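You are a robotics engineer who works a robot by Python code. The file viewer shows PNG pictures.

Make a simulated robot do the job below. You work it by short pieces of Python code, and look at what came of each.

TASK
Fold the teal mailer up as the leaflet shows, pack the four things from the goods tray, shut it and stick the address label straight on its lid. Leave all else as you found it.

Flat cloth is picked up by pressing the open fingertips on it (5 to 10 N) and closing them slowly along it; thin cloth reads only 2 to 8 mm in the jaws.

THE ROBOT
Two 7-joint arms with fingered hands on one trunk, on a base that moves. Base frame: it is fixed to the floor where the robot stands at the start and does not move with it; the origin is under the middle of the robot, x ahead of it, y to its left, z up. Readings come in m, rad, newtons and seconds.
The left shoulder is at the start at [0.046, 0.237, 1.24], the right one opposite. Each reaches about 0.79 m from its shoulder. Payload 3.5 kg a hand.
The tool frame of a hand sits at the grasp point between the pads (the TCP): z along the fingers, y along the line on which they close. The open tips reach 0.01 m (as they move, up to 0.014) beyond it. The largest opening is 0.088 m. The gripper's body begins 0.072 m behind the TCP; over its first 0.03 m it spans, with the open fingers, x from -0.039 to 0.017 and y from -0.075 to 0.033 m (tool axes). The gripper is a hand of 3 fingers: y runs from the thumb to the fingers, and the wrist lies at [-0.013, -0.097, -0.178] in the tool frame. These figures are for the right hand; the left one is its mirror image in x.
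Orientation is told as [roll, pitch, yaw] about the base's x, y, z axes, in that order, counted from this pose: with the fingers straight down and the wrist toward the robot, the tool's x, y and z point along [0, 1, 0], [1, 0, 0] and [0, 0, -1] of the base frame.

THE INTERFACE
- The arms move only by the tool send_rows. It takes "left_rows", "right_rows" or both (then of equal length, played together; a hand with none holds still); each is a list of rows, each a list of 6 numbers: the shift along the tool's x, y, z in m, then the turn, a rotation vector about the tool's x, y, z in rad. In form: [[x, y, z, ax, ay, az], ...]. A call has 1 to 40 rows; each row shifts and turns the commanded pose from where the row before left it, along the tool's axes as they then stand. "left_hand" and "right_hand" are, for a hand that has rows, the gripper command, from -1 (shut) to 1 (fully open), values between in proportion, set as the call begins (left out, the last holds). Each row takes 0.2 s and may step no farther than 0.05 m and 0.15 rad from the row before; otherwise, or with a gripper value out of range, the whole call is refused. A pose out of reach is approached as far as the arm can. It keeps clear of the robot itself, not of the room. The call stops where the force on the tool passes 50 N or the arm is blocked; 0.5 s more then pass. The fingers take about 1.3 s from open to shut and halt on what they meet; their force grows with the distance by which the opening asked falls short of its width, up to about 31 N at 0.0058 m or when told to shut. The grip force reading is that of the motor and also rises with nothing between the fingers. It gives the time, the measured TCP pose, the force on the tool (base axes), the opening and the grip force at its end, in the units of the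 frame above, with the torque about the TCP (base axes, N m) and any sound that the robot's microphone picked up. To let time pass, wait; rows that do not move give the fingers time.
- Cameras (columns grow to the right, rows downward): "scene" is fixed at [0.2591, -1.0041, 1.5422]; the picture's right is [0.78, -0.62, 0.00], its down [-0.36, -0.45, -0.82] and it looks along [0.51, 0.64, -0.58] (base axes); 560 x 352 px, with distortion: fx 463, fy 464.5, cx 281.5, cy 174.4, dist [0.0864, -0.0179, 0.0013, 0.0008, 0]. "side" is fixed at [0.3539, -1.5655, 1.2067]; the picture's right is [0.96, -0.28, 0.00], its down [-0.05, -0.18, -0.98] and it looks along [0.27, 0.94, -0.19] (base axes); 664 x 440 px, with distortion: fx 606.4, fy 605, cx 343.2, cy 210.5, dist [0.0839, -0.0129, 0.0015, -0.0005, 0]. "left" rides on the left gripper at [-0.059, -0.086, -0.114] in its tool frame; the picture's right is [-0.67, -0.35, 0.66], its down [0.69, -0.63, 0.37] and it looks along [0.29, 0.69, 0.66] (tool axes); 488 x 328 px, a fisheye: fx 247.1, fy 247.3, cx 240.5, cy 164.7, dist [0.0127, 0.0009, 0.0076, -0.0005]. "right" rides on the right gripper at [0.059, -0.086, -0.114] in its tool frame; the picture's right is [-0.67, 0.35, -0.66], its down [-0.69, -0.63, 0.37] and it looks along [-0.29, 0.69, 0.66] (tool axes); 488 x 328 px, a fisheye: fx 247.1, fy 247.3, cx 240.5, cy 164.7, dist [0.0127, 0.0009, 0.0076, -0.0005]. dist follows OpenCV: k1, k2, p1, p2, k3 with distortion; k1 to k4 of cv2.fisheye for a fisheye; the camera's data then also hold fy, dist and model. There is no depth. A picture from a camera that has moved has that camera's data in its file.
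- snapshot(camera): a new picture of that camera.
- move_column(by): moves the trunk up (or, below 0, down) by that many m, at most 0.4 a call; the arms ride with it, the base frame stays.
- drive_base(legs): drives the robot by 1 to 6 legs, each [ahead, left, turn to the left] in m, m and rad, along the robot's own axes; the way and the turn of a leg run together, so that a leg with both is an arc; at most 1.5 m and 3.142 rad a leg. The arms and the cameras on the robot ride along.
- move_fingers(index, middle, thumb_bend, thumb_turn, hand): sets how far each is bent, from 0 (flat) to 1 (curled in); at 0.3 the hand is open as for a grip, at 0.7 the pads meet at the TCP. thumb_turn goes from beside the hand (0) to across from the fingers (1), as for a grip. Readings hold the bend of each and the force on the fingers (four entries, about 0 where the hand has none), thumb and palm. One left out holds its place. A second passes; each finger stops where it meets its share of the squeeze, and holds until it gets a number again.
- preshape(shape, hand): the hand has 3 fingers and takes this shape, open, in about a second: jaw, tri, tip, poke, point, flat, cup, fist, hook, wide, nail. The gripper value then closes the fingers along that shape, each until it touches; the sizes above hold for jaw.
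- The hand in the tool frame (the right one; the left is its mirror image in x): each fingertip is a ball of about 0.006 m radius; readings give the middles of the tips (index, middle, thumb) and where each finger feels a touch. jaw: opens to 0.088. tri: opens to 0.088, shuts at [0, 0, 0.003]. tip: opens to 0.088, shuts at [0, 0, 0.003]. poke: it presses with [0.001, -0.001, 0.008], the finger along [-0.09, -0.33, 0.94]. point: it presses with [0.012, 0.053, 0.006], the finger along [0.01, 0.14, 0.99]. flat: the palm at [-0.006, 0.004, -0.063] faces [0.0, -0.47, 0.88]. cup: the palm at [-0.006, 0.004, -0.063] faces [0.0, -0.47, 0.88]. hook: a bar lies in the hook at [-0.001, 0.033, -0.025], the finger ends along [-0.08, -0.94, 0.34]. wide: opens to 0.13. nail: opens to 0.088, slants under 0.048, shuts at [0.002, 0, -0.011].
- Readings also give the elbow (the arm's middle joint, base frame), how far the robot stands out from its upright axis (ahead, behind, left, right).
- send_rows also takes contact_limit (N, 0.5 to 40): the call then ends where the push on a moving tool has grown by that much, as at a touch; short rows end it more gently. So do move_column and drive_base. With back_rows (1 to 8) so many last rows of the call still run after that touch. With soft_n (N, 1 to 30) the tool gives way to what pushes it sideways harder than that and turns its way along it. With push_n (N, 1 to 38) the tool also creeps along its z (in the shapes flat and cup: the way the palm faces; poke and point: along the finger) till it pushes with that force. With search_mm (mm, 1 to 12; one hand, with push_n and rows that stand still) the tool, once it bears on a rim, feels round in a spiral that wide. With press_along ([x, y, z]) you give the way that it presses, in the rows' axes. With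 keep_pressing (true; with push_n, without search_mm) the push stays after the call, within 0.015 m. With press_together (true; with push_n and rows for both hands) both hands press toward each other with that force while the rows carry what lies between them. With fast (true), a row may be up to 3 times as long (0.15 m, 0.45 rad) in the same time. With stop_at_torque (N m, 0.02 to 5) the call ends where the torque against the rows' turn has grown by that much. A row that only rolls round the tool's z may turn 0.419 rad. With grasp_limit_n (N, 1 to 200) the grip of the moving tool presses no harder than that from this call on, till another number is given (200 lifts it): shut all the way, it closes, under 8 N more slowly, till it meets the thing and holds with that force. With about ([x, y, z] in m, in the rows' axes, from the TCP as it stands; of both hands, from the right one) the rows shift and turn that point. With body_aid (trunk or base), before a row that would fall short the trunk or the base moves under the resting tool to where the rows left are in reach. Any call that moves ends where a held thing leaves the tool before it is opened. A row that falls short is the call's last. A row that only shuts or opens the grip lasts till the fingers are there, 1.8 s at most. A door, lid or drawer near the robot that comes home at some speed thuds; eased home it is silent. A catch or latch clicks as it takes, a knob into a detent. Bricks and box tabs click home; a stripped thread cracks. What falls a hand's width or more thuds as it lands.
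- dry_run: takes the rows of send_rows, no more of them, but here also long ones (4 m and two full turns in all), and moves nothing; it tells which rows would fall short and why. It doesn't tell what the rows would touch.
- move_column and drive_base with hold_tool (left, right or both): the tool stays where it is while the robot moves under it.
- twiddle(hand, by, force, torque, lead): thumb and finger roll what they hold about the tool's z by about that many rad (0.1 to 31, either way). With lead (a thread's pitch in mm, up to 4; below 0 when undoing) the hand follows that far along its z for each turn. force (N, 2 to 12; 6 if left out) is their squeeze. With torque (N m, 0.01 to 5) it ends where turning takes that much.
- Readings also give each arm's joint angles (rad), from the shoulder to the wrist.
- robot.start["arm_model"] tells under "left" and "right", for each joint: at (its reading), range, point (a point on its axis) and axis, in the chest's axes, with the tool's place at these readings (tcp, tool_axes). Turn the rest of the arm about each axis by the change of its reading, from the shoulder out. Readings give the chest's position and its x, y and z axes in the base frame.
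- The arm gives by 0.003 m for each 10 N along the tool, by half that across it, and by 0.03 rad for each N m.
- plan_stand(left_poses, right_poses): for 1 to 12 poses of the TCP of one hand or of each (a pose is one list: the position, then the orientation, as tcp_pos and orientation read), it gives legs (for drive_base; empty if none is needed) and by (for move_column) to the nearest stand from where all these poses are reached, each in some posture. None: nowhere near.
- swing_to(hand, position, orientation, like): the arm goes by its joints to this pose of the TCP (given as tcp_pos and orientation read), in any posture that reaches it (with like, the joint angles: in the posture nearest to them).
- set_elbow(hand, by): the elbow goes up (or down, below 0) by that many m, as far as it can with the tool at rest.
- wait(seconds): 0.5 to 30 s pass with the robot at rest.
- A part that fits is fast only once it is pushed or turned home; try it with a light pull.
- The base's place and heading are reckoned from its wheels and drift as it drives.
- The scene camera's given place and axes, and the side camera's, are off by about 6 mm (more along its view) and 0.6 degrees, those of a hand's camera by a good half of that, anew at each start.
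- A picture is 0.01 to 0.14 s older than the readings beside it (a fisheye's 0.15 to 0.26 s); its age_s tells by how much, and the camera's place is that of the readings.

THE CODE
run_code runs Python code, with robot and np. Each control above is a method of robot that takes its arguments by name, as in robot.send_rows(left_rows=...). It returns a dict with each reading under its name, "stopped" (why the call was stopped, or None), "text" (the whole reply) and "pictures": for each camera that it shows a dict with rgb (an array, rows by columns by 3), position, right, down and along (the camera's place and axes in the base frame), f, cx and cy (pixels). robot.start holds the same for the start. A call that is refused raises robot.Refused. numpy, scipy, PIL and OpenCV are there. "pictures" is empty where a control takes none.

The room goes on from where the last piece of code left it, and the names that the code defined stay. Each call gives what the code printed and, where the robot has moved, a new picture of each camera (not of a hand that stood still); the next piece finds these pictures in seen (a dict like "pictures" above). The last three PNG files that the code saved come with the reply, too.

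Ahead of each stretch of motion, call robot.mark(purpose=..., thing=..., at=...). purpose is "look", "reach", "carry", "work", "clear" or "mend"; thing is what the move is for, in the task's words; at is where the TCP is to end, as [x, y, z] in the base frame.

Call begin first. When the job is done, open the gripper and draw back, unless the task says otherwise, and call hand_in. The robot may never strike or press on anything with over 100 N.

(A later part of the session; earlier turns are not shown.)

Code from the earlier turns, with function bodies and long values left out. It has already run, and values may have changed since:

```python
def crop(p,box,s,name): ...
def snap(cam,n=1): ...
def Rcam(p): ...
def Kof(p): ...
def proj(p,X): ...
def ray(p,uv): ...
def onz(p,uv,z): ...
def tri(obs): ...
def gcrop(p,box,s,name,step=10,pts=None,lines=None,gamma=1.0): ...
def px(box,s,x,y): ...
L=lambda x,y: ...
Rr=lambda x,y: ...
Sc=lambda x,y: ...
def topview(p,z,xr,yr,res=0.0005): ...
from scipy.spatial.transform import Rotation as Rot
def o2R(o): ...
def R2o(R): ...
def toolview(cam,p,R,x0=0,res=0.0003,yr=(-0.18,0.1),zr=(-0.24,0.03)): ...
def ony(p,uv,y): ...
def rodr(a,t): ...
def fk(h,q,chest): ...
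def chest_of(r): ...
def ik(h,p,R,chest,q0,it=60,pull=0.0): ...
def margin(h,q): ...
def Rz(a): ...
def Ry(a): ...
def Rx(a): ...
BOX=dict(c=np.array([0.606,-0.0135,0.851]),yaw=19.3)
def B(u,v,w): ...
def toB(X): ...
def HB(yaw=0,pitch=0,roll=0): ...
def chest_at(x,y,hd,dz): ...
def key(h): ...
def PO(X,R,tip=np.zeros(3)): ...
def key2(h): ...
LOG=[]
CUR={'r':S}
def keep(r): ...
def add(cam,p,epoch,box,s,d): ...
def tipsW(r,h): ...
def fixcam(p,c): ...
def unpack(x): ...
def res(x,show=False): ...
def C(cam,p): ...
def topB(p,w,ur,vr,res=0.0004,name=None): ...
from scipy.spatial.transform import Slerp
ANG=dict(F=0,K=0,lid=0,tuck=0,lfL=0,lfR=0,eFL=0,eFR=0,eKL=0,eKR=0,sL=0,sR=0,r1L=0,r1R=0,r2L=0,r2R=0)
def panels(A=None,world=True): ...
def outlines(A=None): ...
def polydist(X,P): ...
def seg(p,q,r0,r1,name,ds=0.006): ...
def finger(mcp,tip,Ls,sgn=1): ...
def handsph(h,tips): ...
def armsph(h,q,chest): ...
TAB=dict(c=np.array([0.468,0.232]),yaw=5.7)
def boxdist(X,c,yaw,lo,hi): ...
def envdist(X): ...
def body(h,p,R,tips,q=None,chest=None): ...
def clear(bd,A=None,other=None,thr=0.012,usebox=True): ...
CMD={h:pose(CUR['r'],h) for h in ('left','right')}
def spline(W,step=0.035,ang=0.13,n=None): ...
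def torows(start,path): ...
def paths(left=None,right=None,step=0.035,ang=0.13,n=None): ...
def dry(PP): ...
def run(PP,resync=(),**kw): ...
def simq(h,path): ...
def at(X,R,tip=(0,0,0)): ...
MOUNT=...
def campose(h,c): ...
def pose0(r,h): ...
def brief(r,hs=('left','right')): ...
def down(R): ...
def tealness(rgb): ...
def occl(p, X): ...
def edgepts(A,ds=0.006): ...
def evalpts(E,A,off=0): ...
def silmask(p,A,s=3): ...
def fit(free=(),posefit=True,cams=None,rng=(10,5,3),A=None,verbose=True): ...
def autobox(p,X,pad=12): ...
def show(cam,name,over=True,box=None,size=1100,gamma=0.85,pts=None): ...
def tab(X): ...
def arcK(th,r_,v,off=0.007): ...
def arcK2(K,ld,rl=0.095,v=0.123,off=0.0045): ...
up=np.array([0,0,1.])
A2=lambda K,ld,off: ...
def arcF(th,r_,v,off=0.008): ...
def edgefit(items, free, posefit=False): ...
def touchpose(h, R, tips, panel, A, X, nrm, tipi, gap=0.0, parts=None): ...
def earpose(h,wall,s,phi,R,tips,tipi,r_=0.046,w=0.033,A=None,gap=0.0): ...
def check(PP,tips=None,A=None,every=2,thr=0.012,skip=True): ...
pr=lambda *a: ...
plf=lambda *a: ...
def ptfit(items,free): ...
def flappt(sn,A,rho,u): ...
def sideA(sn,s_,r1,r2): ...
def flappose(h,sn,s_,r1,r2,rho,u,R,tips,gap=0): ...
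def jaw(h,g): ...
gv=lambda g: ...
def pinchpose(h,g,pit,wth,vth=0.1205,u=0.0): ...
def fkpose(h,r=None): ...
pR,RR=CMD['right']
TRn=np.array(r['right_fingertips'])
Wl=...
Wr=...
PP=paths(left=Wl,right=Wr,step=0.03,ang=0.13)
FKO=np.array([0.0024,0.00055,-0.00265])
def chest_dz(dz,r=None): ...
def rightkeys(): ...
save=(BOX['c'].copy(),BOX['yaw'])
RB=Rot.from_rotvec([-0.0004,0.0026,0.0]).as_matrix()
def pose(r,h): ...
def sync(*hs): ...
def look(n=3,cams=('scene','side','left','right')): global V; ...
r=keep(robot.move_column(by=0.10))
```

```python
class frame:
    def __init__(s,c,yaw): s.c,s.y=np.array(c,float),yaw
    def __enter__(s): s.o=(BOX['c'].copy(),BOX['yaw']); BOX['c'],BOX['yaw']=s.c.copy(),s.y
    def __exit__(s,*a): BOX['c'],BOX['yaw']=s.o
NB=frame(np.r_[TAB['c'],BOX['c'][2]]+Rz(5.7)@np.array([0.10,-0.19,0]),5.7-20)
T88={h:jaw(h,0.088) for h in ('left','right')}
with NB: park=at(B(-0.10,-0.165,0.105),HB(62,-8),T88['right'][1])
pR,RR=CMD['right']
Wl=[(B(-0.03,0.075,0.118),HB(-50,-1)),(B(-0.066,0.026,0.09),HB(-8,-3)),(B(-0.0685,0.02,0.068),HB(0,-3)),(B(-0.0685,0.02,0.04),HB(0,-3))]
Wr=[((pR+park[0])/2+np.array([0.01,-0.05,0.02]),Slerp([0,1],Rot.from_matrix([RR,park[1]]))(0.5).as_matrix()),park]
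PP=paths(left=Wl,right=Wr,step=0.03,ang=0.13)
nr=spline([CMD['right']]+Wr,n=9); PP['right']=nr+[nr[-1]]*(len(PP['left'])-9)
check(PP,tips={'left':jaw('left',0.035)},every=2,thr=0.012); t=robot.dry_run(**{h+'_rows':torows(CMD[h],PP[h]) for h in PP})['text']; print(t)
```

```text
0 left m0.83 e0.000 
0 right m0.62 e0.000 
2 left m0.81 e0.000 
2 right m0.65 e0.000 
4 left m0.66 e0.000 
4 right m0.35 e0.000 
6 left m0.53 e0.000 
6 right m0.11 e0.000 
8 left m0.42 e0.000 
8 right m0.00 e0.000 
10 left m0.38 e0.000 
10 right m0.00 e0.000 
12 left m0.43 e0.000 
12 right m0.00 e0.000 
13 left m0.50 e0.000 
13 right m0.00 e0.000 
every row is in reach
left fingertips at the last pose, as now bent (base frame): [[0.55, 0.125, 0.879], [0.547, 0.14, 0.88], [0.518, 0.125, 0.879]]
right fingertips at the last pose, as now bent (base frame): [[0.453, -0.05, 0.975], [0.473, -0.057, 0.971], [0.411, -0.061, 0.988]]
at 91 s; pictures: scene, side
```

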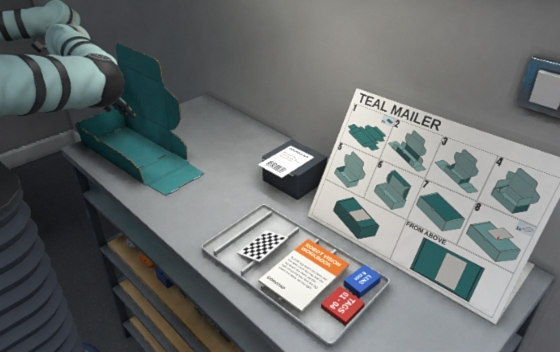

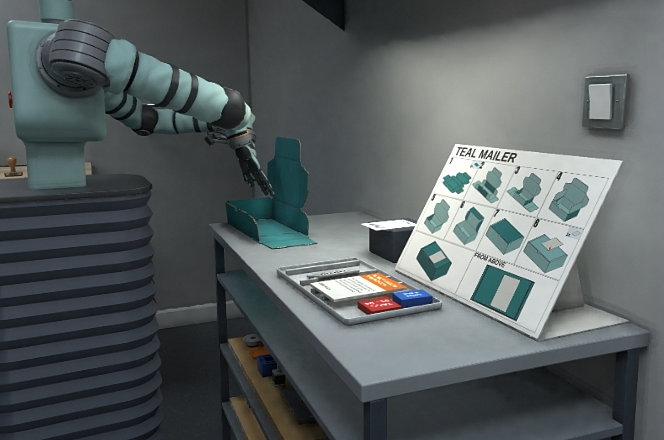

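```python
park=at(B(-0.098,-0.16,0.088),HB(60,-10),T88['right'][1])
Wr=[((pR+park[0])/2+np.array([0.0,-0.02,0.015]),Slerp([0,1],Rot.from_matrix([RR,park[1]]))(0.5).as_matrix()),park]
PP=paths(left=Wl,right=Wr,step=0.03,ang=0.13)
nr=spline([CMD['right']]+Wr,n=10); PP['right']=nr+[nr[-1]]*(len(PP['left'])-10)
check(PP,tips={'left':jaw('left',0.035)},every=3,thr=0.012); t=robot.dry_run(**{h+'_rows':torows(CMD[h],PP[h]) for h in PP})['text']; print(t)
if t.startswith('every row'):
    robot.mark(purpose='reach',thing='teal mailer front wall',at=list(Wl[-1][0]))
    r=run(PP,left_hand=gv(0.035))
    r=keep(robot.preshape(shape='jaw',hand='right')); sync('right')
    look(); fit(free=('K','F'),rng=(5,3)); show('left','a.png',box=(100,0,488,328)); show('right','b.png',box=(0,0,400,328))
```

```text
0 left m0.83 e0.000 
0 right m0.59 e0.000 
3 left m0.73 e0.000 
3 right m0.63 e0.000 
6 left m0.53 e0.000 
6 right m0.42 e0.000 
9 left m0.39 e0.000 
9 right m0.41 e0.000 
12 left m0.43 e0.000 
12 right m0.41 e0.000 
13 left m0.50 e0.000 
13 right m0.41 e0.000 
every row is in reach
left fingertips at the last pose, as now bent (base frame): [[0.55, 0.125, 0.879], [0.547, 0.14, 0.88], [0.518, 0.125, 0.879]]
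right fingertips at the last pose, as now bent (base frame): [[0.529, -0.025, 0.959], [0.549, -0.023, 0.955], [0.494, -0.051, 0.971]]
t 95.1 stopped: None
  left box [-71.5  21.8  40.6] err [-3.   1.8  0.6] 0.2 Fbox [-0.3 -0.6  0.9] open 0.0353 ff [0.0, 0.1, 0.0, 0.1, 0.0, 0.0] q [0.274, 0.559, -0.724, 2.032, 0.511, -1.648, 1.468] elb [0.2141, 0.3112, 1.0219]
    tips box [[-46.8, 17.1, 37.2], [-48.4, 32.4, 39.1], [-95.7, 22.5, 37.3]] bend [0.54, 0.54, 0.53, 1.0]
  right box [-130.7 -200.5   83.7] err [-0.2 -2.1  1.4] 0.3 Fbox [-0.1 -0.3 -0.8] open 0.0 ff [0.1, 0.0, 0.1, 0.0, 0.1, 0.0] q [0.642, 0.949, -1.107, 2.121, 0.965, -0.77, 0.438] elb [0.4024, -0.4966, 1.1317]
    tips box [[-101.9, -129.1, 118.0], [-81.3, -130.8, 115.5], [-140.8, -149.4, 130.3]] bend [0.0, 0.0, 0.7, 0.0]
fit [0.606  0.1183 0.8407] 10.07 {'K': (np.float64(84.0), np.float64(0.1)), 'F': (np.float64(83.2), np.float64(0.7))} n [('scene', 198), ('side', 287), ('left', 104), ('right', 205)] rms 0.51
a.png left (100, 0, 488, 328) 2.835
b.png right (0, 0, 400, 328) 2.75
at 96 s; pictures: scene, right, left, side, a.png, b.png
```

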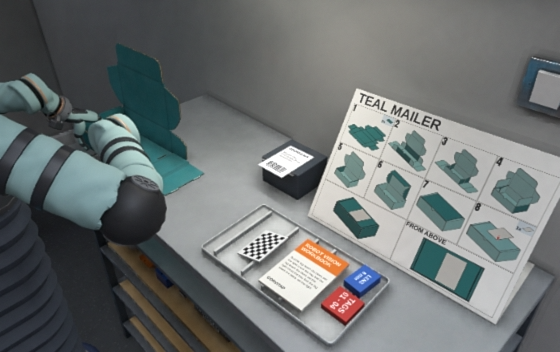

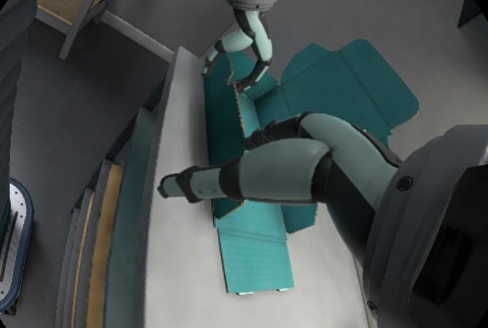

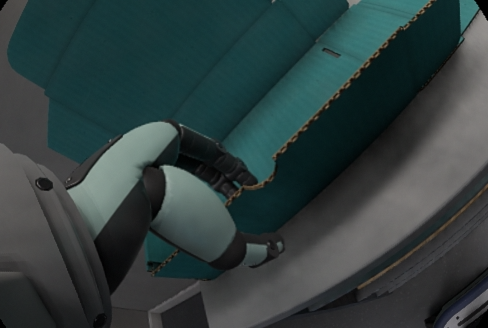

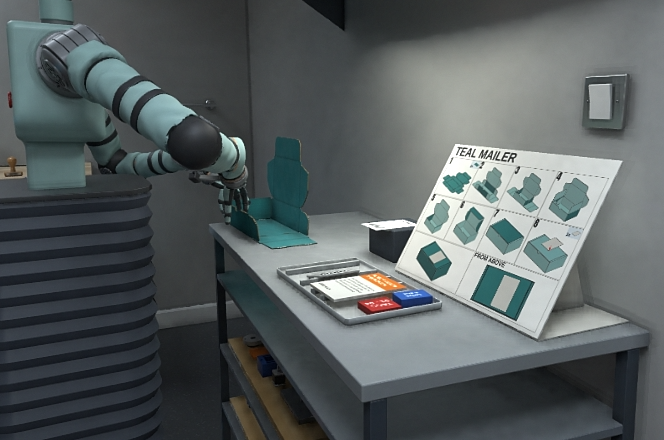

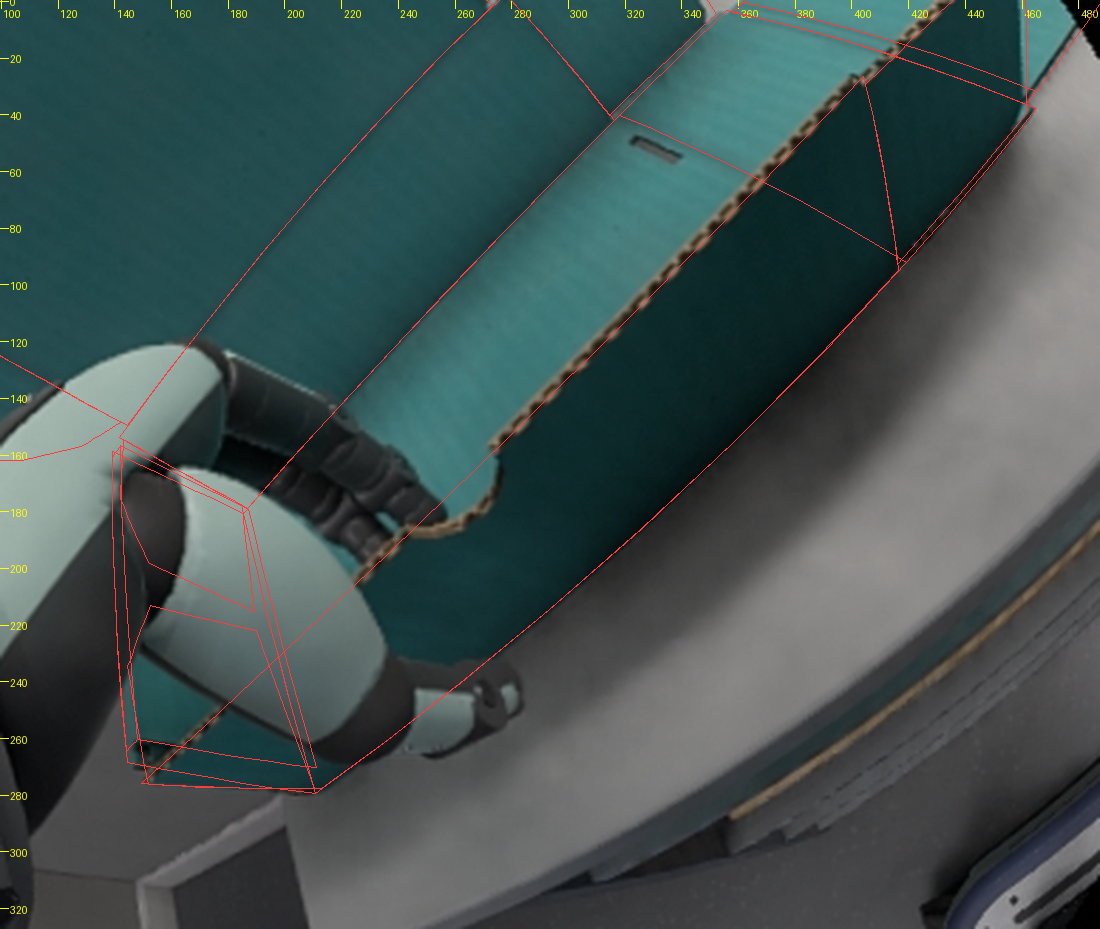

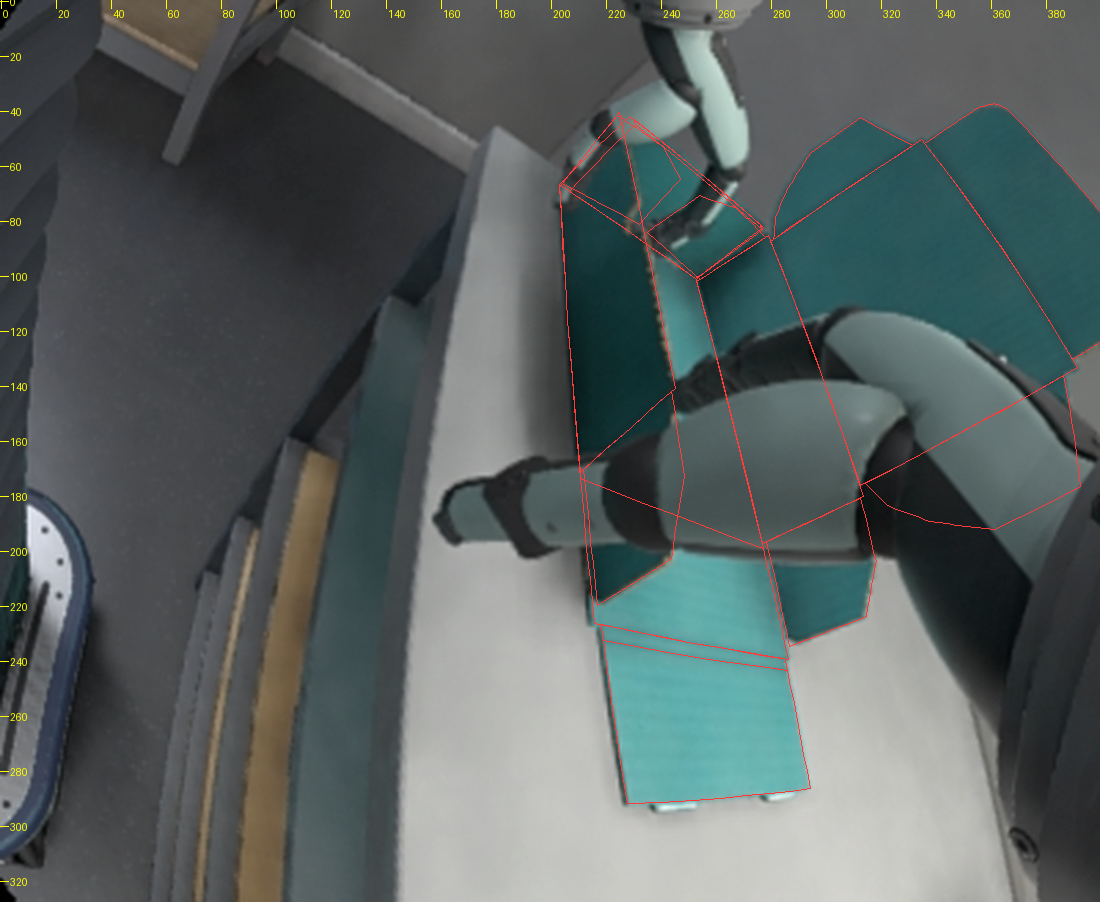

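```python
sync('left','right'); p,R=CMD['left']; tgt=(B(-0.0703,toB(p)[1],toB(p)[2]),R)
robot.mark(purpose='work',thing='teal mailer front wall',at=list(tgt[0]))
r=run({'left':[tgt]*5},resync=('left',),left_hand=-1.0,push_n=8,keep_pressing=True)
look(); fit(free=('K',),rng=(4,3)); sync('right'); TRn=np.array(r['right_fingertips']); print(TRn)
Wa=[at(B(-0.093,-0.156,0.06),HB(60,-10),TRn[1]),at(B(-0.088,-0.154,0.036),HB(61,-10),TRn[1])]
WE=[earpose('right','F',-1,ph,HB(yw,-8),TRn,i,r_,w=0.035) for ph,yw,i,r_ in [(10,62,1,.046),(35,66,1,.047),(60,72,1,.048),(85,80,1,.050),(106,86,1,.051),(124,90,1,.052)]]
Wg=[at(B(-0.012,-0.125,0.036),HB(88,-6),TRn[1]),at(B(0.03,-0.185,0.037),HB(84,-5),TRn[1]),at(B(0.08,-0.196,0.037),HB(82,-5),TRn[1]),at(B(0.106,-0.18,0.036),HB(82,-5),TRn[1]),at(B(0.104,-0.158,0.035),HB(82,-5),TRn[1])]
WK=[earpose('right','K',-1,ph,HB(yw,-6),TRn,i,r_,w=0.035) for ph,yw,i,r_ in [(12,82,0,.046),(35,82,0,.046),(60,82,0,.045),(85,80,1,.038),(106,76,1,.038),(124,72,1,.039)]]
pa=spline([CMD['right']]+Wa,0.02,0.08)+spline([Wa[-1]]+WE,0.012,0.08); pb=spline([WE[-1]]+Wg,0.025,0.08)+spline([Wg[-1]]+WK,0.012,0.08)
check({'right':pa},A=lambda s:dict(eFR=max(0,(s-.27)/.73*124)),every=2,thr=0.008); check({'right':pb},A=lambda s:dict(eFR=88,eKR=max(0,(s-.48)/.52*124)),every=2,thr=0.008)
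print(robot.dry_run(right_rows=torows(CMD['right'],pa+pb))['text'])
```

```text
t 99.3 stopped: None
  left box [-71.7  22.6  39.1] err [0. 0. 0.] 0.0 Fbox [ 0.8 -0.   8.6] open 0.0002 ff [21.2, 11.2, 0.0, 0.0, 30.8, 0.1] q [0.274, 0.559, -0.728, 2.021, 0.501, -1.63, 1.464] elb [0.2141, 0.3112, 1.0219]
    tips box [[-70.5, 17.4, 36.7], [-69.9, 32.6, 36.5], [-78.7, 22.4, 37.3]] bend [0.7, 0.71, 0.67, 1.0]
  > left_touch: [[-0.0055, -0.0009, 0.0029], [0.0105, -0.0009, 0.0034], [0.001, -0.0043, 0.0007]]
fit [0.6019 0.117  0.8407] 10.6 {'K': (np.float64(83.9), np.float64(0.1))} n [('scene', 207), ('side', 299), ('left', 134), ('right', 234)] rms 0.49
[[ 0.005   0.0489  0.0025]
 [-0.0091  0.0497  0.0029]
 [-0.0001 -0.0499  0.0011]]
0  (still) left thumb2~F:-4 index3~F:-2 middle3~F:-2
0 right m0.46 e0.000 
2  (still) left thumb2~F:-4 index3~F:-2 middle3~F:-2
2 right m0.59 e0.000 middle2~eFR:5 middle3~eFR:5
4  (still) left thumb2~F:-4 index3~F:-2 middle3~F:-2
4 right m0.68 e0.000 middle3~eFR:-7 middle2~eFR:-5 index2~eFR:5 index3~eFR:5
6  (still) left thumb2~F:-4 index3~F:-2 middle3~F:-2
6 right m0.79 e0.000 middle2~eFR:-8 middle3~eFR:-7 index2~eFR:4 index3~eFR:4
8  (still) left thumb2~F:-4 index3~F:-2 middle3~F:-2
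8 right m0.93 e0.000 middle2~eFR:-5 middle3~eFR:-5 index2~eFR:4 index3~eFR:4
10  (still) left thumb2~F:-4 index3~F:-2 middle3~F:-2
10 right m0.96 e0.000 middle2~eFR:1 middle3~eFR:1 index2~eFR:4 index3~eFR:4
12  (still) left thumb2~F:-4 index3~F:-2 middle3~F:-2
12 right m0.85 e0.000 index2~eFR:3 index3~eFR:3 middle2~eFR:5 middle3~eFR:5
13  (still) left thumb2~F:-4 index3~F:-2 middle3~F:-2
13 right m0.82 e0.000 index2~eFR:3 index3~eFR:3
0  (still) left thumb2~F:-4 index3~F:-2 middle3~F:-2
0 right m0.70 e0.000 middle2~eFR:-7 middle3~eFR:-7 index2~eFR:-2 index3~eFR:-2
2  (still) left thumb2~F:-4 index3~F:-2 middle3~F:-2
2 right m0.72 e0.000 
4  (still) left thumb2~F:-4 index3~F:-2 middle3~F:-2
4 right m0.70 e0.000 
6  (still) left thumb2~F:-4 index3~F:-2 middle3~F:-2
6 right m0.61 e0.000 
8  (still) left thumb2~F:-4 index3~F:-2 middle3~F:-2
8 right m0.17 e0.002 index2~eKR:8
10  (still) left thumb2~F:-4 index3~F:-2 middle3~F:-2
10 right m0.66 e0.000 index2~eKR:-1 index3~eKR:0
12  (still) left thumb2~F:-4 index3~F:-2 middle3~F:-2
12 right m0.78 e0.000 index2~eKR:-1 index3~eKR:-1
14  (still) left thumb2~F:-4 index3~F:-2 middle3~F:-2
14 right m0.79 e0.000 index2~eKR:0 index3~eKR:0 middle2~eKR:3 middle3~eKR:3
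16  (still) left thumb2~F:-4 index3~F:-2 middle3~F:-2
16 right m0.80 e0.000 middle2~eKR:3 middle3~eKR:3 index2~eKR:6 index3~eKR:6
18  (still) left thumb2~F:-4 index3~F:-2 middle3~F:-2
18 right m0.78 e0.000 middle2~eKR:3 middle3~eKR:3
every row is in reach
right fingertips at the last pose, as now bent (base frame): [[0.633, 0.029, 0.876], [0.647, 0.028, 0.875], [0.625, -0.069, 0.866]]
at 102 s; pictures: scene, left, side
```

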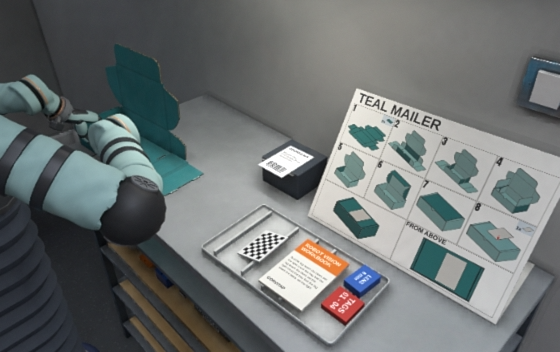

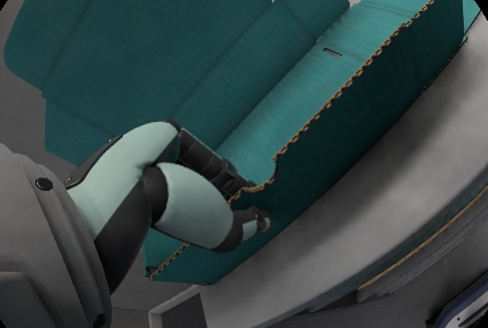

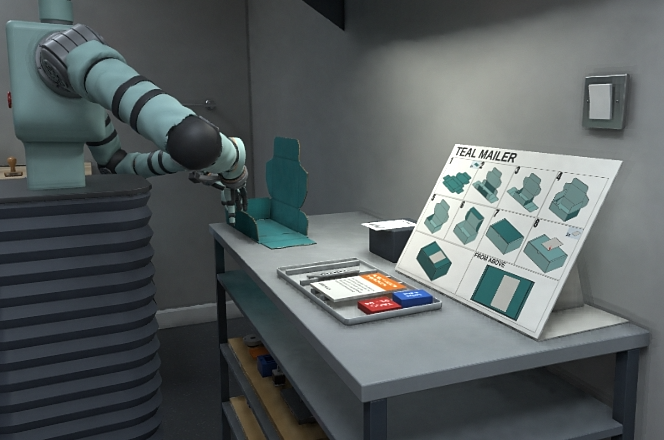

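```python
robot.mark(purpose='work',thing='teal mailer front right ear',at=list(WE[-1][0]))
r=run({'right':pa}); print(r['left_force'])
look(); ANG.update(eFR=122); fit(free=('K',),rng=(5,3)); show('left','a.png',box=(200,0,488,200)); show('right','b.png',box=(50,0,400,328))
```

```text
t 106.4 stopped: None
  right box [ -23.2 -141.2   30.7] err [ 0.4  1.4 -0.2] 0.5 Fbox [ 0.5 -0.3 -0.8] open 0.0801 ff [1.0, 0.1, 0.0, 0.0, 0.0, 0.0] q [0.983, 0.536, -1.262, 1.232, 2.117, -0.888, -0.895] elb [0.481, -0.3585, 1.1345]
    tips box [[-28.0, -92.4, 34.9], [-13.9, -91.6, 34.5], [-23.3, -190.5, 22.9]] bend [0.32, 0.3, 0.34, 0.97]
  > left_touch: [[-0.0048, -0.0008, 0.0039], [0.0097, -0.0006, 0.003], [0.0006, -0.0034, 0.001]]
  > right_touch: [[0.0075, 0.0542, 0.0057], -, -]
[1.2, 0.5, 8.0]
fit [0.6027 0.1174 0.8407] 10.43 {'K': (np.float64(84.0), np.float64(0.1))} n [('scene', 148), ('side', 230), ('left', 134), ('right', 162)] rms 0.53
a.png left (200, 0, 488, 200) 3.819
b.png right (50, 0, 400, 328) 3.143
at 107 s; pictures: scene, right, side, a.png, b.png
```

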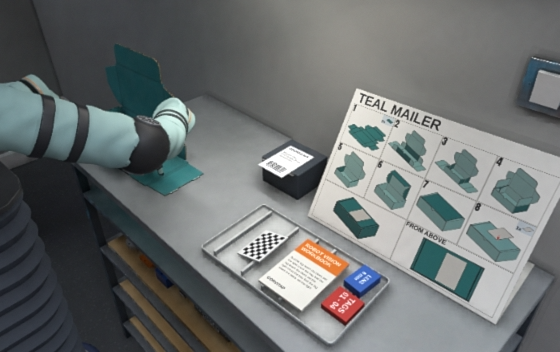

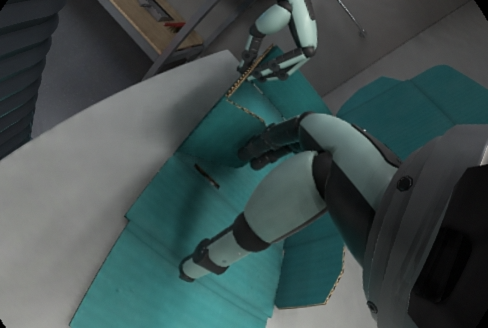

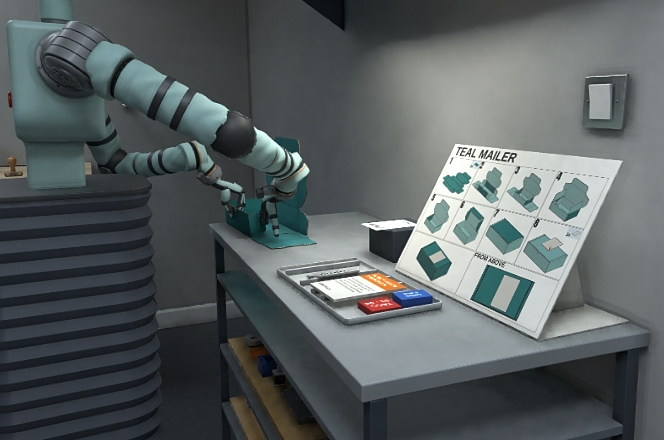

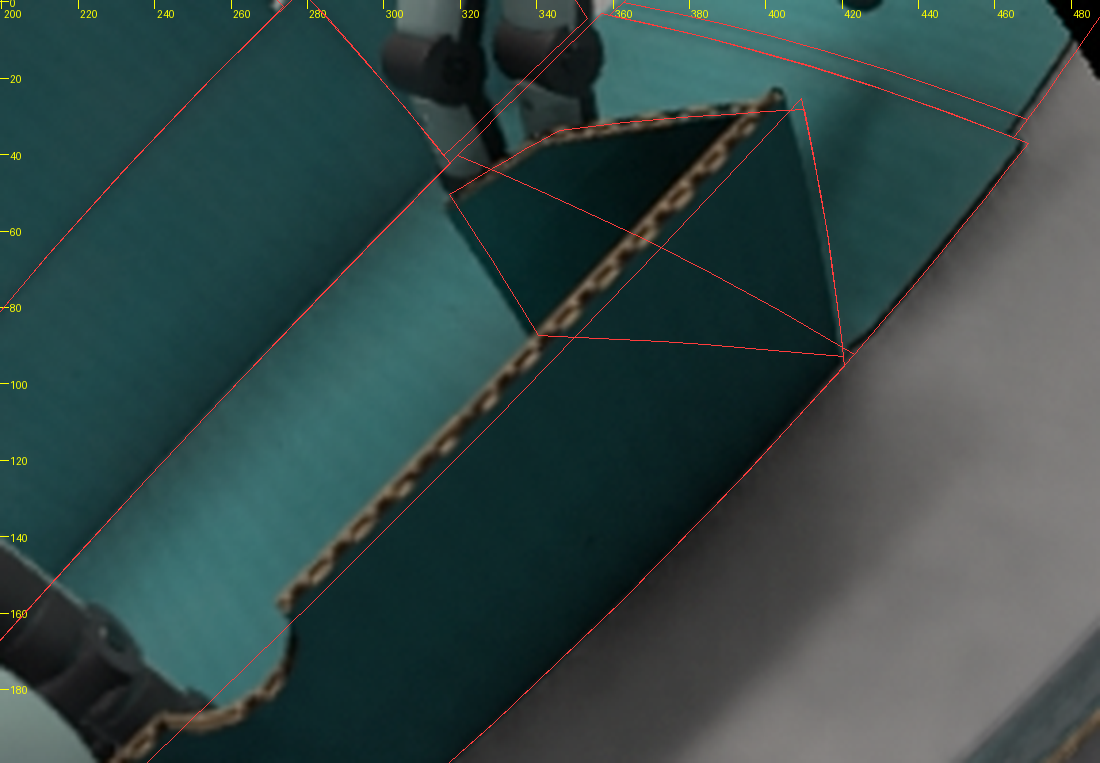

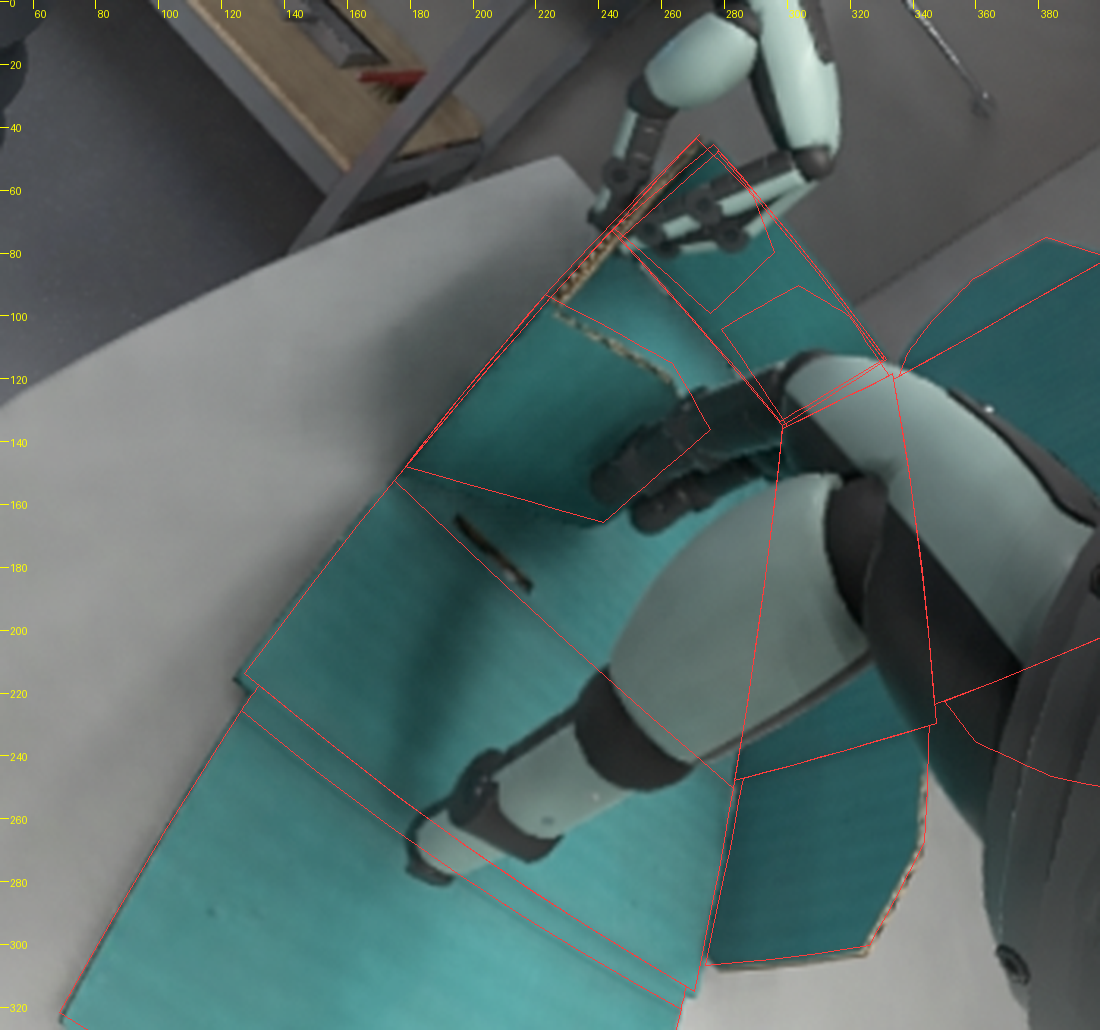

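```python
ANG.update(F=85); sync('right')
Wg=[at(B(-0.012,-0.125,0.036),HB(88,-6),TRn[1]),at(B(0.03,-0.185,0.037),HB(82,-5),TRn[1]),at(B(0.08,-0.196,0.037),HB(76,-5),TRn[1]),at(B(0.105,-0.18,0.036),HB(76,-5),TRn[1]),at(B(0.104,-0.158,0.035),HB(78,-5),TRn[1])]
WK=[earpose('right','K',-1,ph,HB(yw,-6),TRn,i,r_,w=0.035) for ph,yw,i,r_ in [(12,80,0,.046),(35,82,0,.046),(60,82,0,.045),(85,80,1,.038),(106,76,1,.038),(126,72,1,.039)]]
pb=spline([CMD['right']]+Wg,0.025,0.08)+spline([Wg[-1]]+WK,0.012,0.08)
t=robot.dry_run(right_rows=torows(CMD['right'],pb))['text']; print(t)
if t.startswith('every row'):
    robot.mark(purpose='work',thing='teal mailer back right ear',at=list(WK[-1][0]))
    r=run({'right':pb}); print(r['left_force'])
    look(); ANG.update(eFR=86,eKR=122); fit(free=('K',),rng=(5,3)); show('left','a.png',box=(200,0,488,200)); show('right','b.png',box=(50,0,400,328))
```

```text
every row is in reach
right fingertips at the last pose, as now bent (base frame): [[0.633, 0.025, 0.874], [0.647, 0.029, 0.876], [0.626, -0.07, 0.867]]
t 111.2 stopped: None
  right box [   4.5 -140.6   32.1] err [ 0.9 -0.1 -0.6] 0.3 Fbox [-0.2 -1.9 -0.3] open 0.0862 ff [0.1, 1.0, 0.0, 0.0, 0.1, 0.0] q [1.086, 0.576, -1.436, 1.302, 1.861, -0.562, -0.496] elb [0.4944, -0.3627, 1.1607]
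    tips box [[14.4, -92.6, 34.3], [28.2, -96.2, 34.6], [-11.7, -188.7, 25.4]] bend [0.31, 0.31, 0.3, 0.97]
  > left_touch: [[-0.0055, -0.0012, 0.0029], [0.01, -0.0011, 0.0024], [0.0, -0.0038, 0.0009]]
  > right_touch: [-, [-0.0106, 0.0611, -0.0104], -]
[1.7, 0.6, 8.0]
fit [0.6026 0.1172 0.8407] 10.54 {'K': (np.float64(85.8), np.float64(0.1))} n [('scene', 151), ('side', 235), ('left', 136), ('right', 171)] rms 0.53
a.png left (200, 0, 488, 200) 3.819
b.png right (50, 0, 400, 328) 3.143
at 111 s; pictures: scene, right, side, a.png, b.png
```

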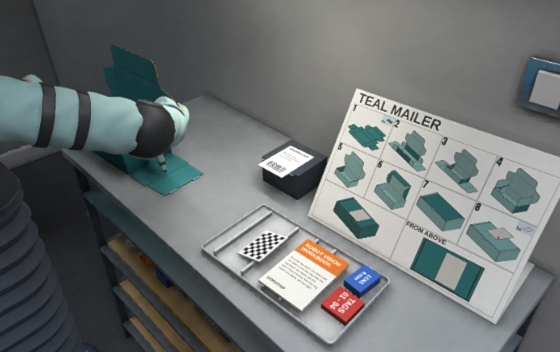

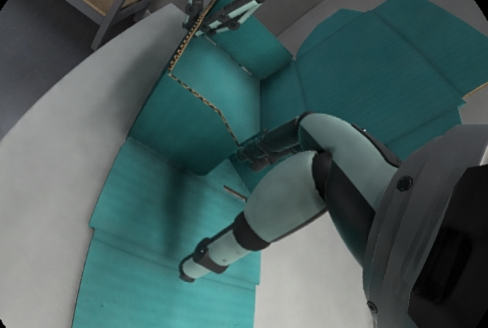

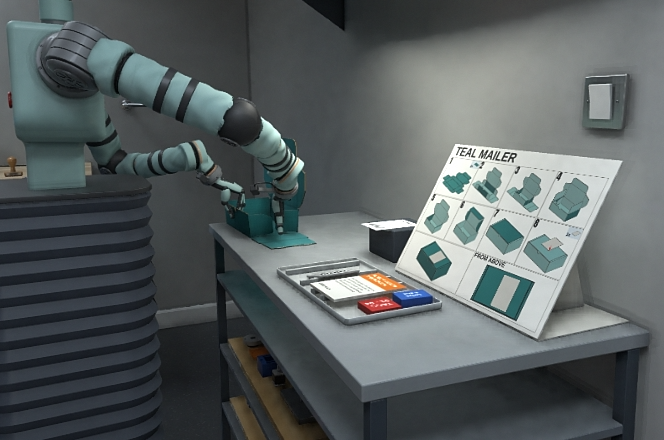

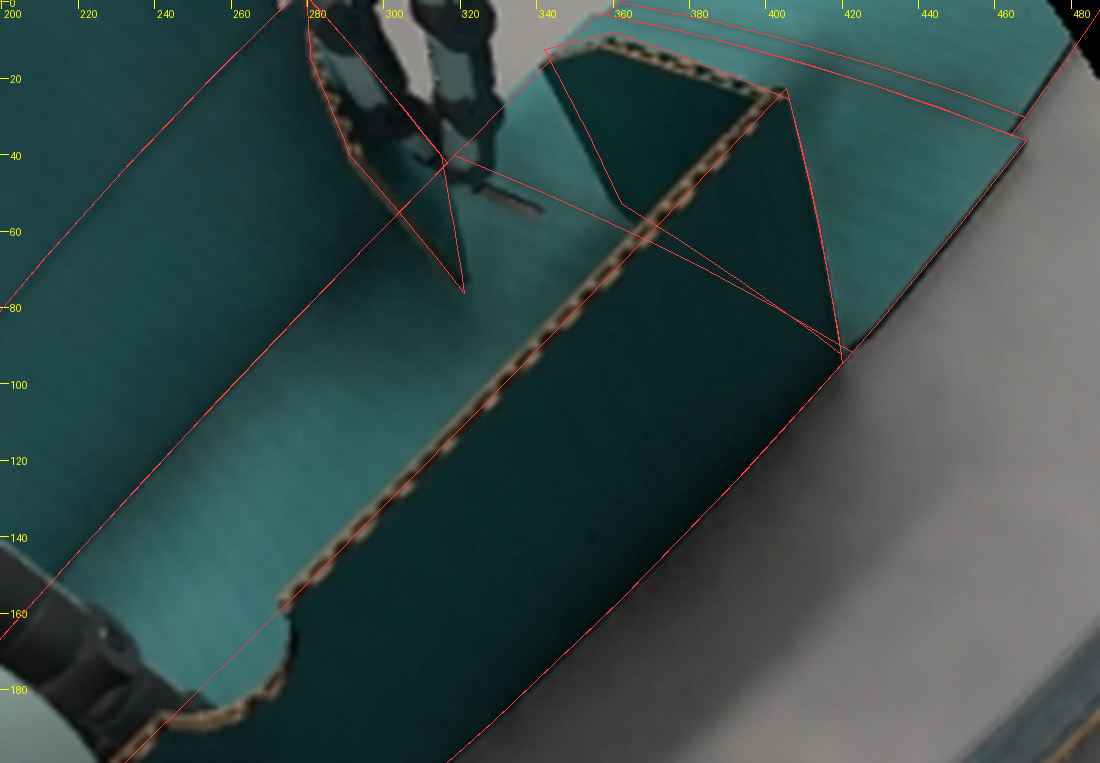

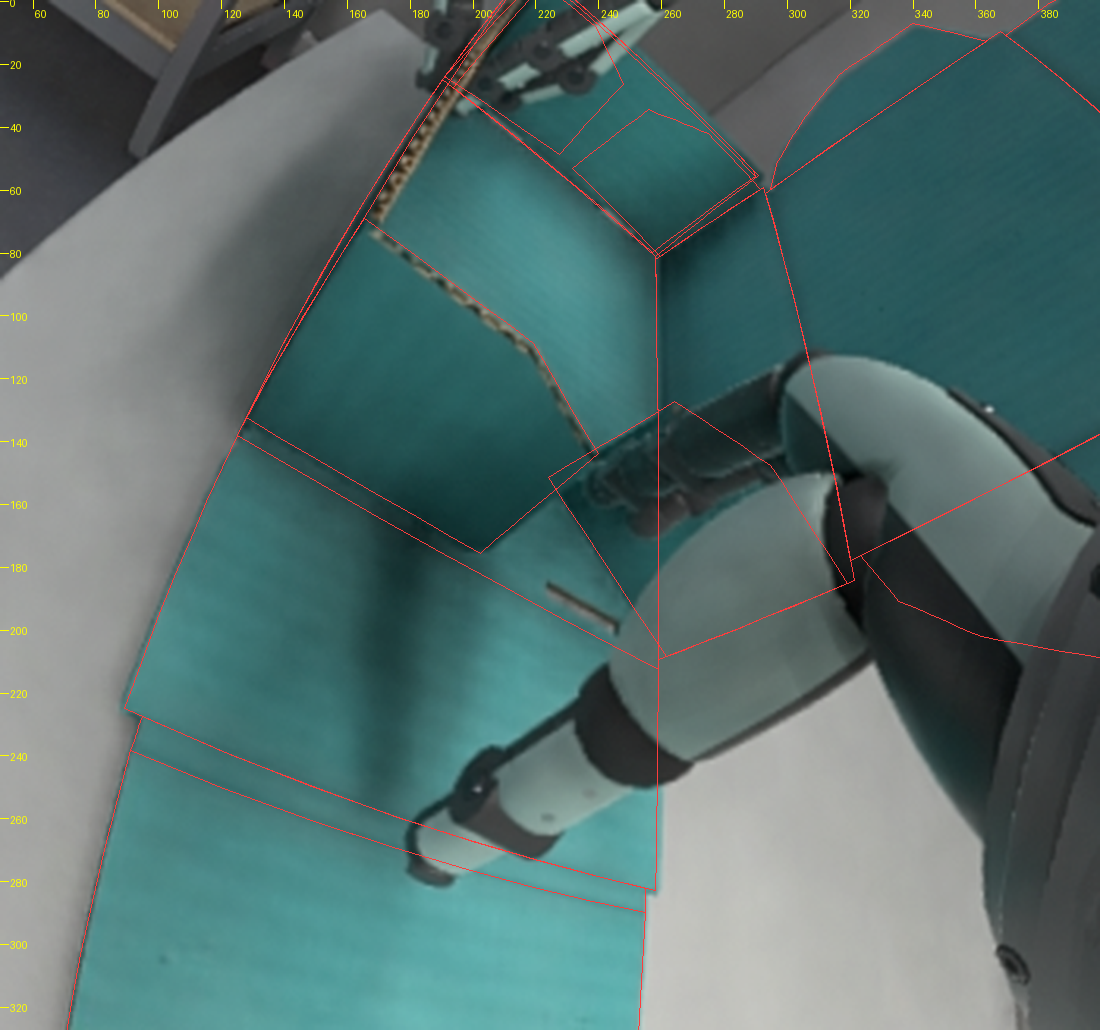

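```python
ANG.update(eKR=88,K=85); sync('left','right'); r=CUR['r']; TRn=np.array(r['right_fingertips']); tm=TRn[1]
pL,RL=CMD['left']; locL=toB(pL); RlocL=Rz(-BOX['yaw'])@RL; c0,y0=BOX['c'].copy(),BOX['yaw']
def boxat(s): return frame(c0+(NB.c-c0)*s,y0+(NB.y-y0)*s)
def held(s,dz):
    with boxat(s): return (B(*locL)+up*dz,Rz(BOX['yaw'])@RlocL)
Wout=[at(B(0.018,-0.135,0.042),HB(70,-7),tm),at(B(0.0,-0.185,0.07),HB(62,-14),tm)]
STR=[(0,0,0,.046,-.044,45,-55),(12,8,7,.045,-.04,48,-52),(32,10,9,.045,-.03,56,-46),(54,11,10,.045,-.016,67,-42),(75,12,10,.045,-.005,76,-39),(91,13,11,.045,.002,82,-35)]
with NB:
    WS=[flappose('right','R',*s[:5],HB(s[5],s[6]),TRn) for s in STR]
    ch=chest_of(r); q=np.array(r['right_joint angles']); bdL=body('left',*held(1,0),r['left_fingertips'],ik('left',*held(1,0),ch,r['left_joint angles'],pull=0.05)[0],ch)
    for s,w_ in zip(STR,WS):
        q,e=ik('right',*w_,ch,q,pull=0.1); A=sideA('R',*s[:3])
        print(s[:3],'m%.2f e%.3f'%(margin('right',q),e),(toB(w_[0]+TRn@w_[1].T)*1000).round(0).tolist(),clear(body('right',*w_,TRn,q,ch),A,bdL,0.015))
    pre=[at(B(-0.06,-0.27,0.085),HB(55,-35),tm),at(B(-0.088,-0.275,0.04),HB(47,-48),tm)]
n=14; ss=(1-np.cos(np.linspace(0,np.pi,n+1)[1:]))/2
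pr_=spline([CMD['right']]+Wout,0.022); pr2=spline([Wout[-1]]+pre,n=n)
PP={'left':[CMD['left']]*(len(pr_)-1)+[held(0,0.0025)]+[held(s,0.0025) for s in ss],'right':pr_+pr2}
QL,QR=simq('left',PP['left']),simq('right',PP['right'])
for i in range(len(pr_),len(PP['left']),2):
    with boxat(ss[i-len(pr_)]):
        bl=body('left',*PP['left'][i],r['left_fingertips'],QL[i][0],ch); print(i,'mL%.2f mR%.2f'%(margin('left',QL[i][0]),margin('right',QR[i][0])),clear(body('right',*PP['right'][i],TRn,QR[i][0],ch),None,bl,0.02))
dry(PP)
```

```text
(0, 0, 0) m0.71 e0.000 [[-54.0, -220.0, -31.0], [-44.0, -230.0, -30.0], [-93.0, -265.0, -112.0]] middle1~r2R:0 middle2~r2R:0 middle3~r2R:10 index2~r2R:12 index3~r2R:13 index1~r2R:14 middle3~table:14
(12, 8, 7) m0.73 e0.000 [[-51.0, -222.0, 20.0], [-40.0, -231.0, 20.0], [-89.0, -272.0, -58.0]] index2~r2R:0 index3~r2R:0 middle2~r2R:0 middle3~r2R:2 index1~r2R:6 middle1~r2R:7
(32, 10, 9) m0.55 e0.000 [[-42.0, -205.0, 65.0], [-30.0, -213.0, 65.0], [-78.0, -266.0, -6.0]] index2~r2R:0 index3~r2R:0 middle2~r2R:3 middle3~r2R:3 index1~r2R:8
(54, 11, 10) m0.45 e0.000 [[-29.0, -171.0, 100.0], [-16.0, -176.0, 100.0], [-54.0, -243.0, 34.0]] index3~r2R:0 index2~r2R:4 middle2~r2R:5 middle3~r2R:5
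(75, 12, 10) m0.48 e0.000 [[-19.0, -131.0, 116.0], [-5.0, -134.0, 117.0], [-33.0, -208.0, 55.0]] index3~r2R:0 middle3~r2R:3 middle2~r2R:8 index2~r2R:9
(91, 13, 11) m0.55 e0.000 [[-12.0, -97.0, 117.0], [2.0, -98.0, 117.0], [-19.0, -179.0, 61.0]] index3~r2R:0 middle3~r2R:1 middle2~r2R:10 index2~r2R:12
5 mL0.50 mR0.70 
7 mL0.49 mR0.49 
9 mL0.49 mR0.36 
11 mL0.48 mR0.29 
13 mL0.48 mR0.26 
15 mL0.49 mR0.28 
17 mL0.49 mR0.47 
every row is in reach
left fingertips at the last pose, as now bent (base frame): [[0.527, 0.087, 0.876], [0.531, 0.101, 0.876], [0.52, 0.093, 0.877]]
right fingertips at the last pose, as now bent (base frame): [[0.425, -0.181, 0.879], [0.433, -0.192, 0.88], [0.37, -0.222, 0.807]]
at 111 s; pictures: scene, side
```

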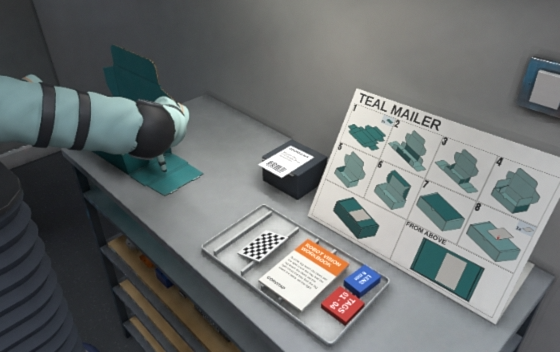

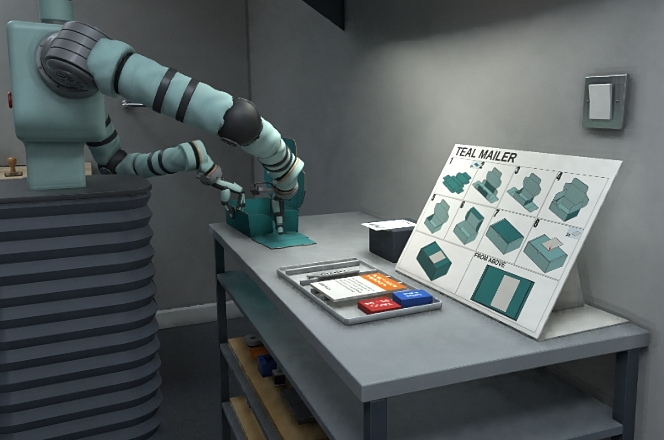

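```python
PP={'left':[CMD['left']]*(len(pr_)-1)+[held(0,0.0033)]+[held(s,0.0033) for s in ss],'right':pr_+pr2}
robot.mark(purpose='carry',thing='teal mailer',at=list(PP['left'][-1][0]))
r=run(PP,resync=('left','right'))
p,R=CMD['left']; r=run({'left':[(p,R)]*2},resync=('left',),push_n=8,keep_pressing=True)
BOX['c'],BOX['yaw']=NB.c.copy(),NB.y
look(); fit(free=('K',),rng=(14,8,5,3)); print(NB.c,NB.y); print(tab(panels()['r2R'])); show('scene','a.png'); show('right','b.png',box=(50,0,450,328))
```

```text
t 116.2 stopped: None
  left box [-79.5 -11.8  38.8] err [0. 0. 0.] 0.0 Fbox [0.5 0.9 2.8] open 0.0002 ff [24.0, 5.0, 0.0, 0.1, 29.1, 0.0] q [0.374, 0.682, -0.848, 2.025, 0.621, -1.314, 1.103] elb [0.2358, 0.3465, 1.0472]
    tips box [[-78.7, -17.7, 35.6], [-75.4, -2.8, 35.8], [-86.8, -11.4, 36.3]] bend [0.7, 0.72, 0.67, 1.0]
  right box [-261.1 -278.7    3.4] err [0. 0. 0.] 0.0 Fbox [0.5 0.6 0.3] open 0.0868 ff [0.1, 0.0, 0.0, 0.0, 0.0, 0.1] q [-0.674, 0.468, -0.463, 1.913, -0.068, 0.468, -0.073] elb [0.0336, -0.4452, 1.0551]
    tips box [[-230.9, -260.4, 37.4], [-224.5, -273.3, 38.2], [-292.3, -291.1, -35.3]] bend [0.31, 0.3, 0.3, 0.97]
  > left_touch: [[-0.0062, 0.0004, 0.0047], [0.0084, -0.0044, 0.0022], [-0.0022, -0.0043, 0.0012]]
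t 116.8 stopped: None
  left box [-79.2 -11.1  38. ] err [0. 0. 0.] 0.0 Fbox [-0.5  1.4  7.8] open 0.0002 ff [23.5, 10.2, 0.0, 0.0, 32.8, 0.0] q [0.374, 0.682, -0.848, 2.021, 0.62, -1.311, 1.101] elb [0.2358, 0.3465, 1.0472]
    tips box [[-78.4, -17.1, 34.8], [-77.1, -4.3, 34.7], [-86.5, -10.8, 35.5]] bend [0.7, 0.72, 0.67, 1.0]
  > left_touch: [[-0.0064, 0.0, 0.0028], [0.0045, -0.004, 0.0032], [-0.0028, -0.0041, 0.0014]]
fit [0.6025 0.0811 0.8407] -15.62 {'K': (np.float64(86.1), np.float64(0.4))} n [('scene', 45), ('side', 21), ('left', 14), ('right', 90)] rms 0.82
[0.58637631 0.05287142 0.84069609] -14.3
[[-0.0067 -0.312   0.001 ]
 [ 0.1107 -0.3578  0.001 ]
 [ 0.0861 -0.4153  0.001 ]
 [-0.0275 -0.371   0.001 ]]
a.png scene (68, 24, 198, 239) 5.116
b.png right (50, 0, 450, 328) 2.75
at 117 s; pictures: scene, right, left, side, a.png, b.png
```

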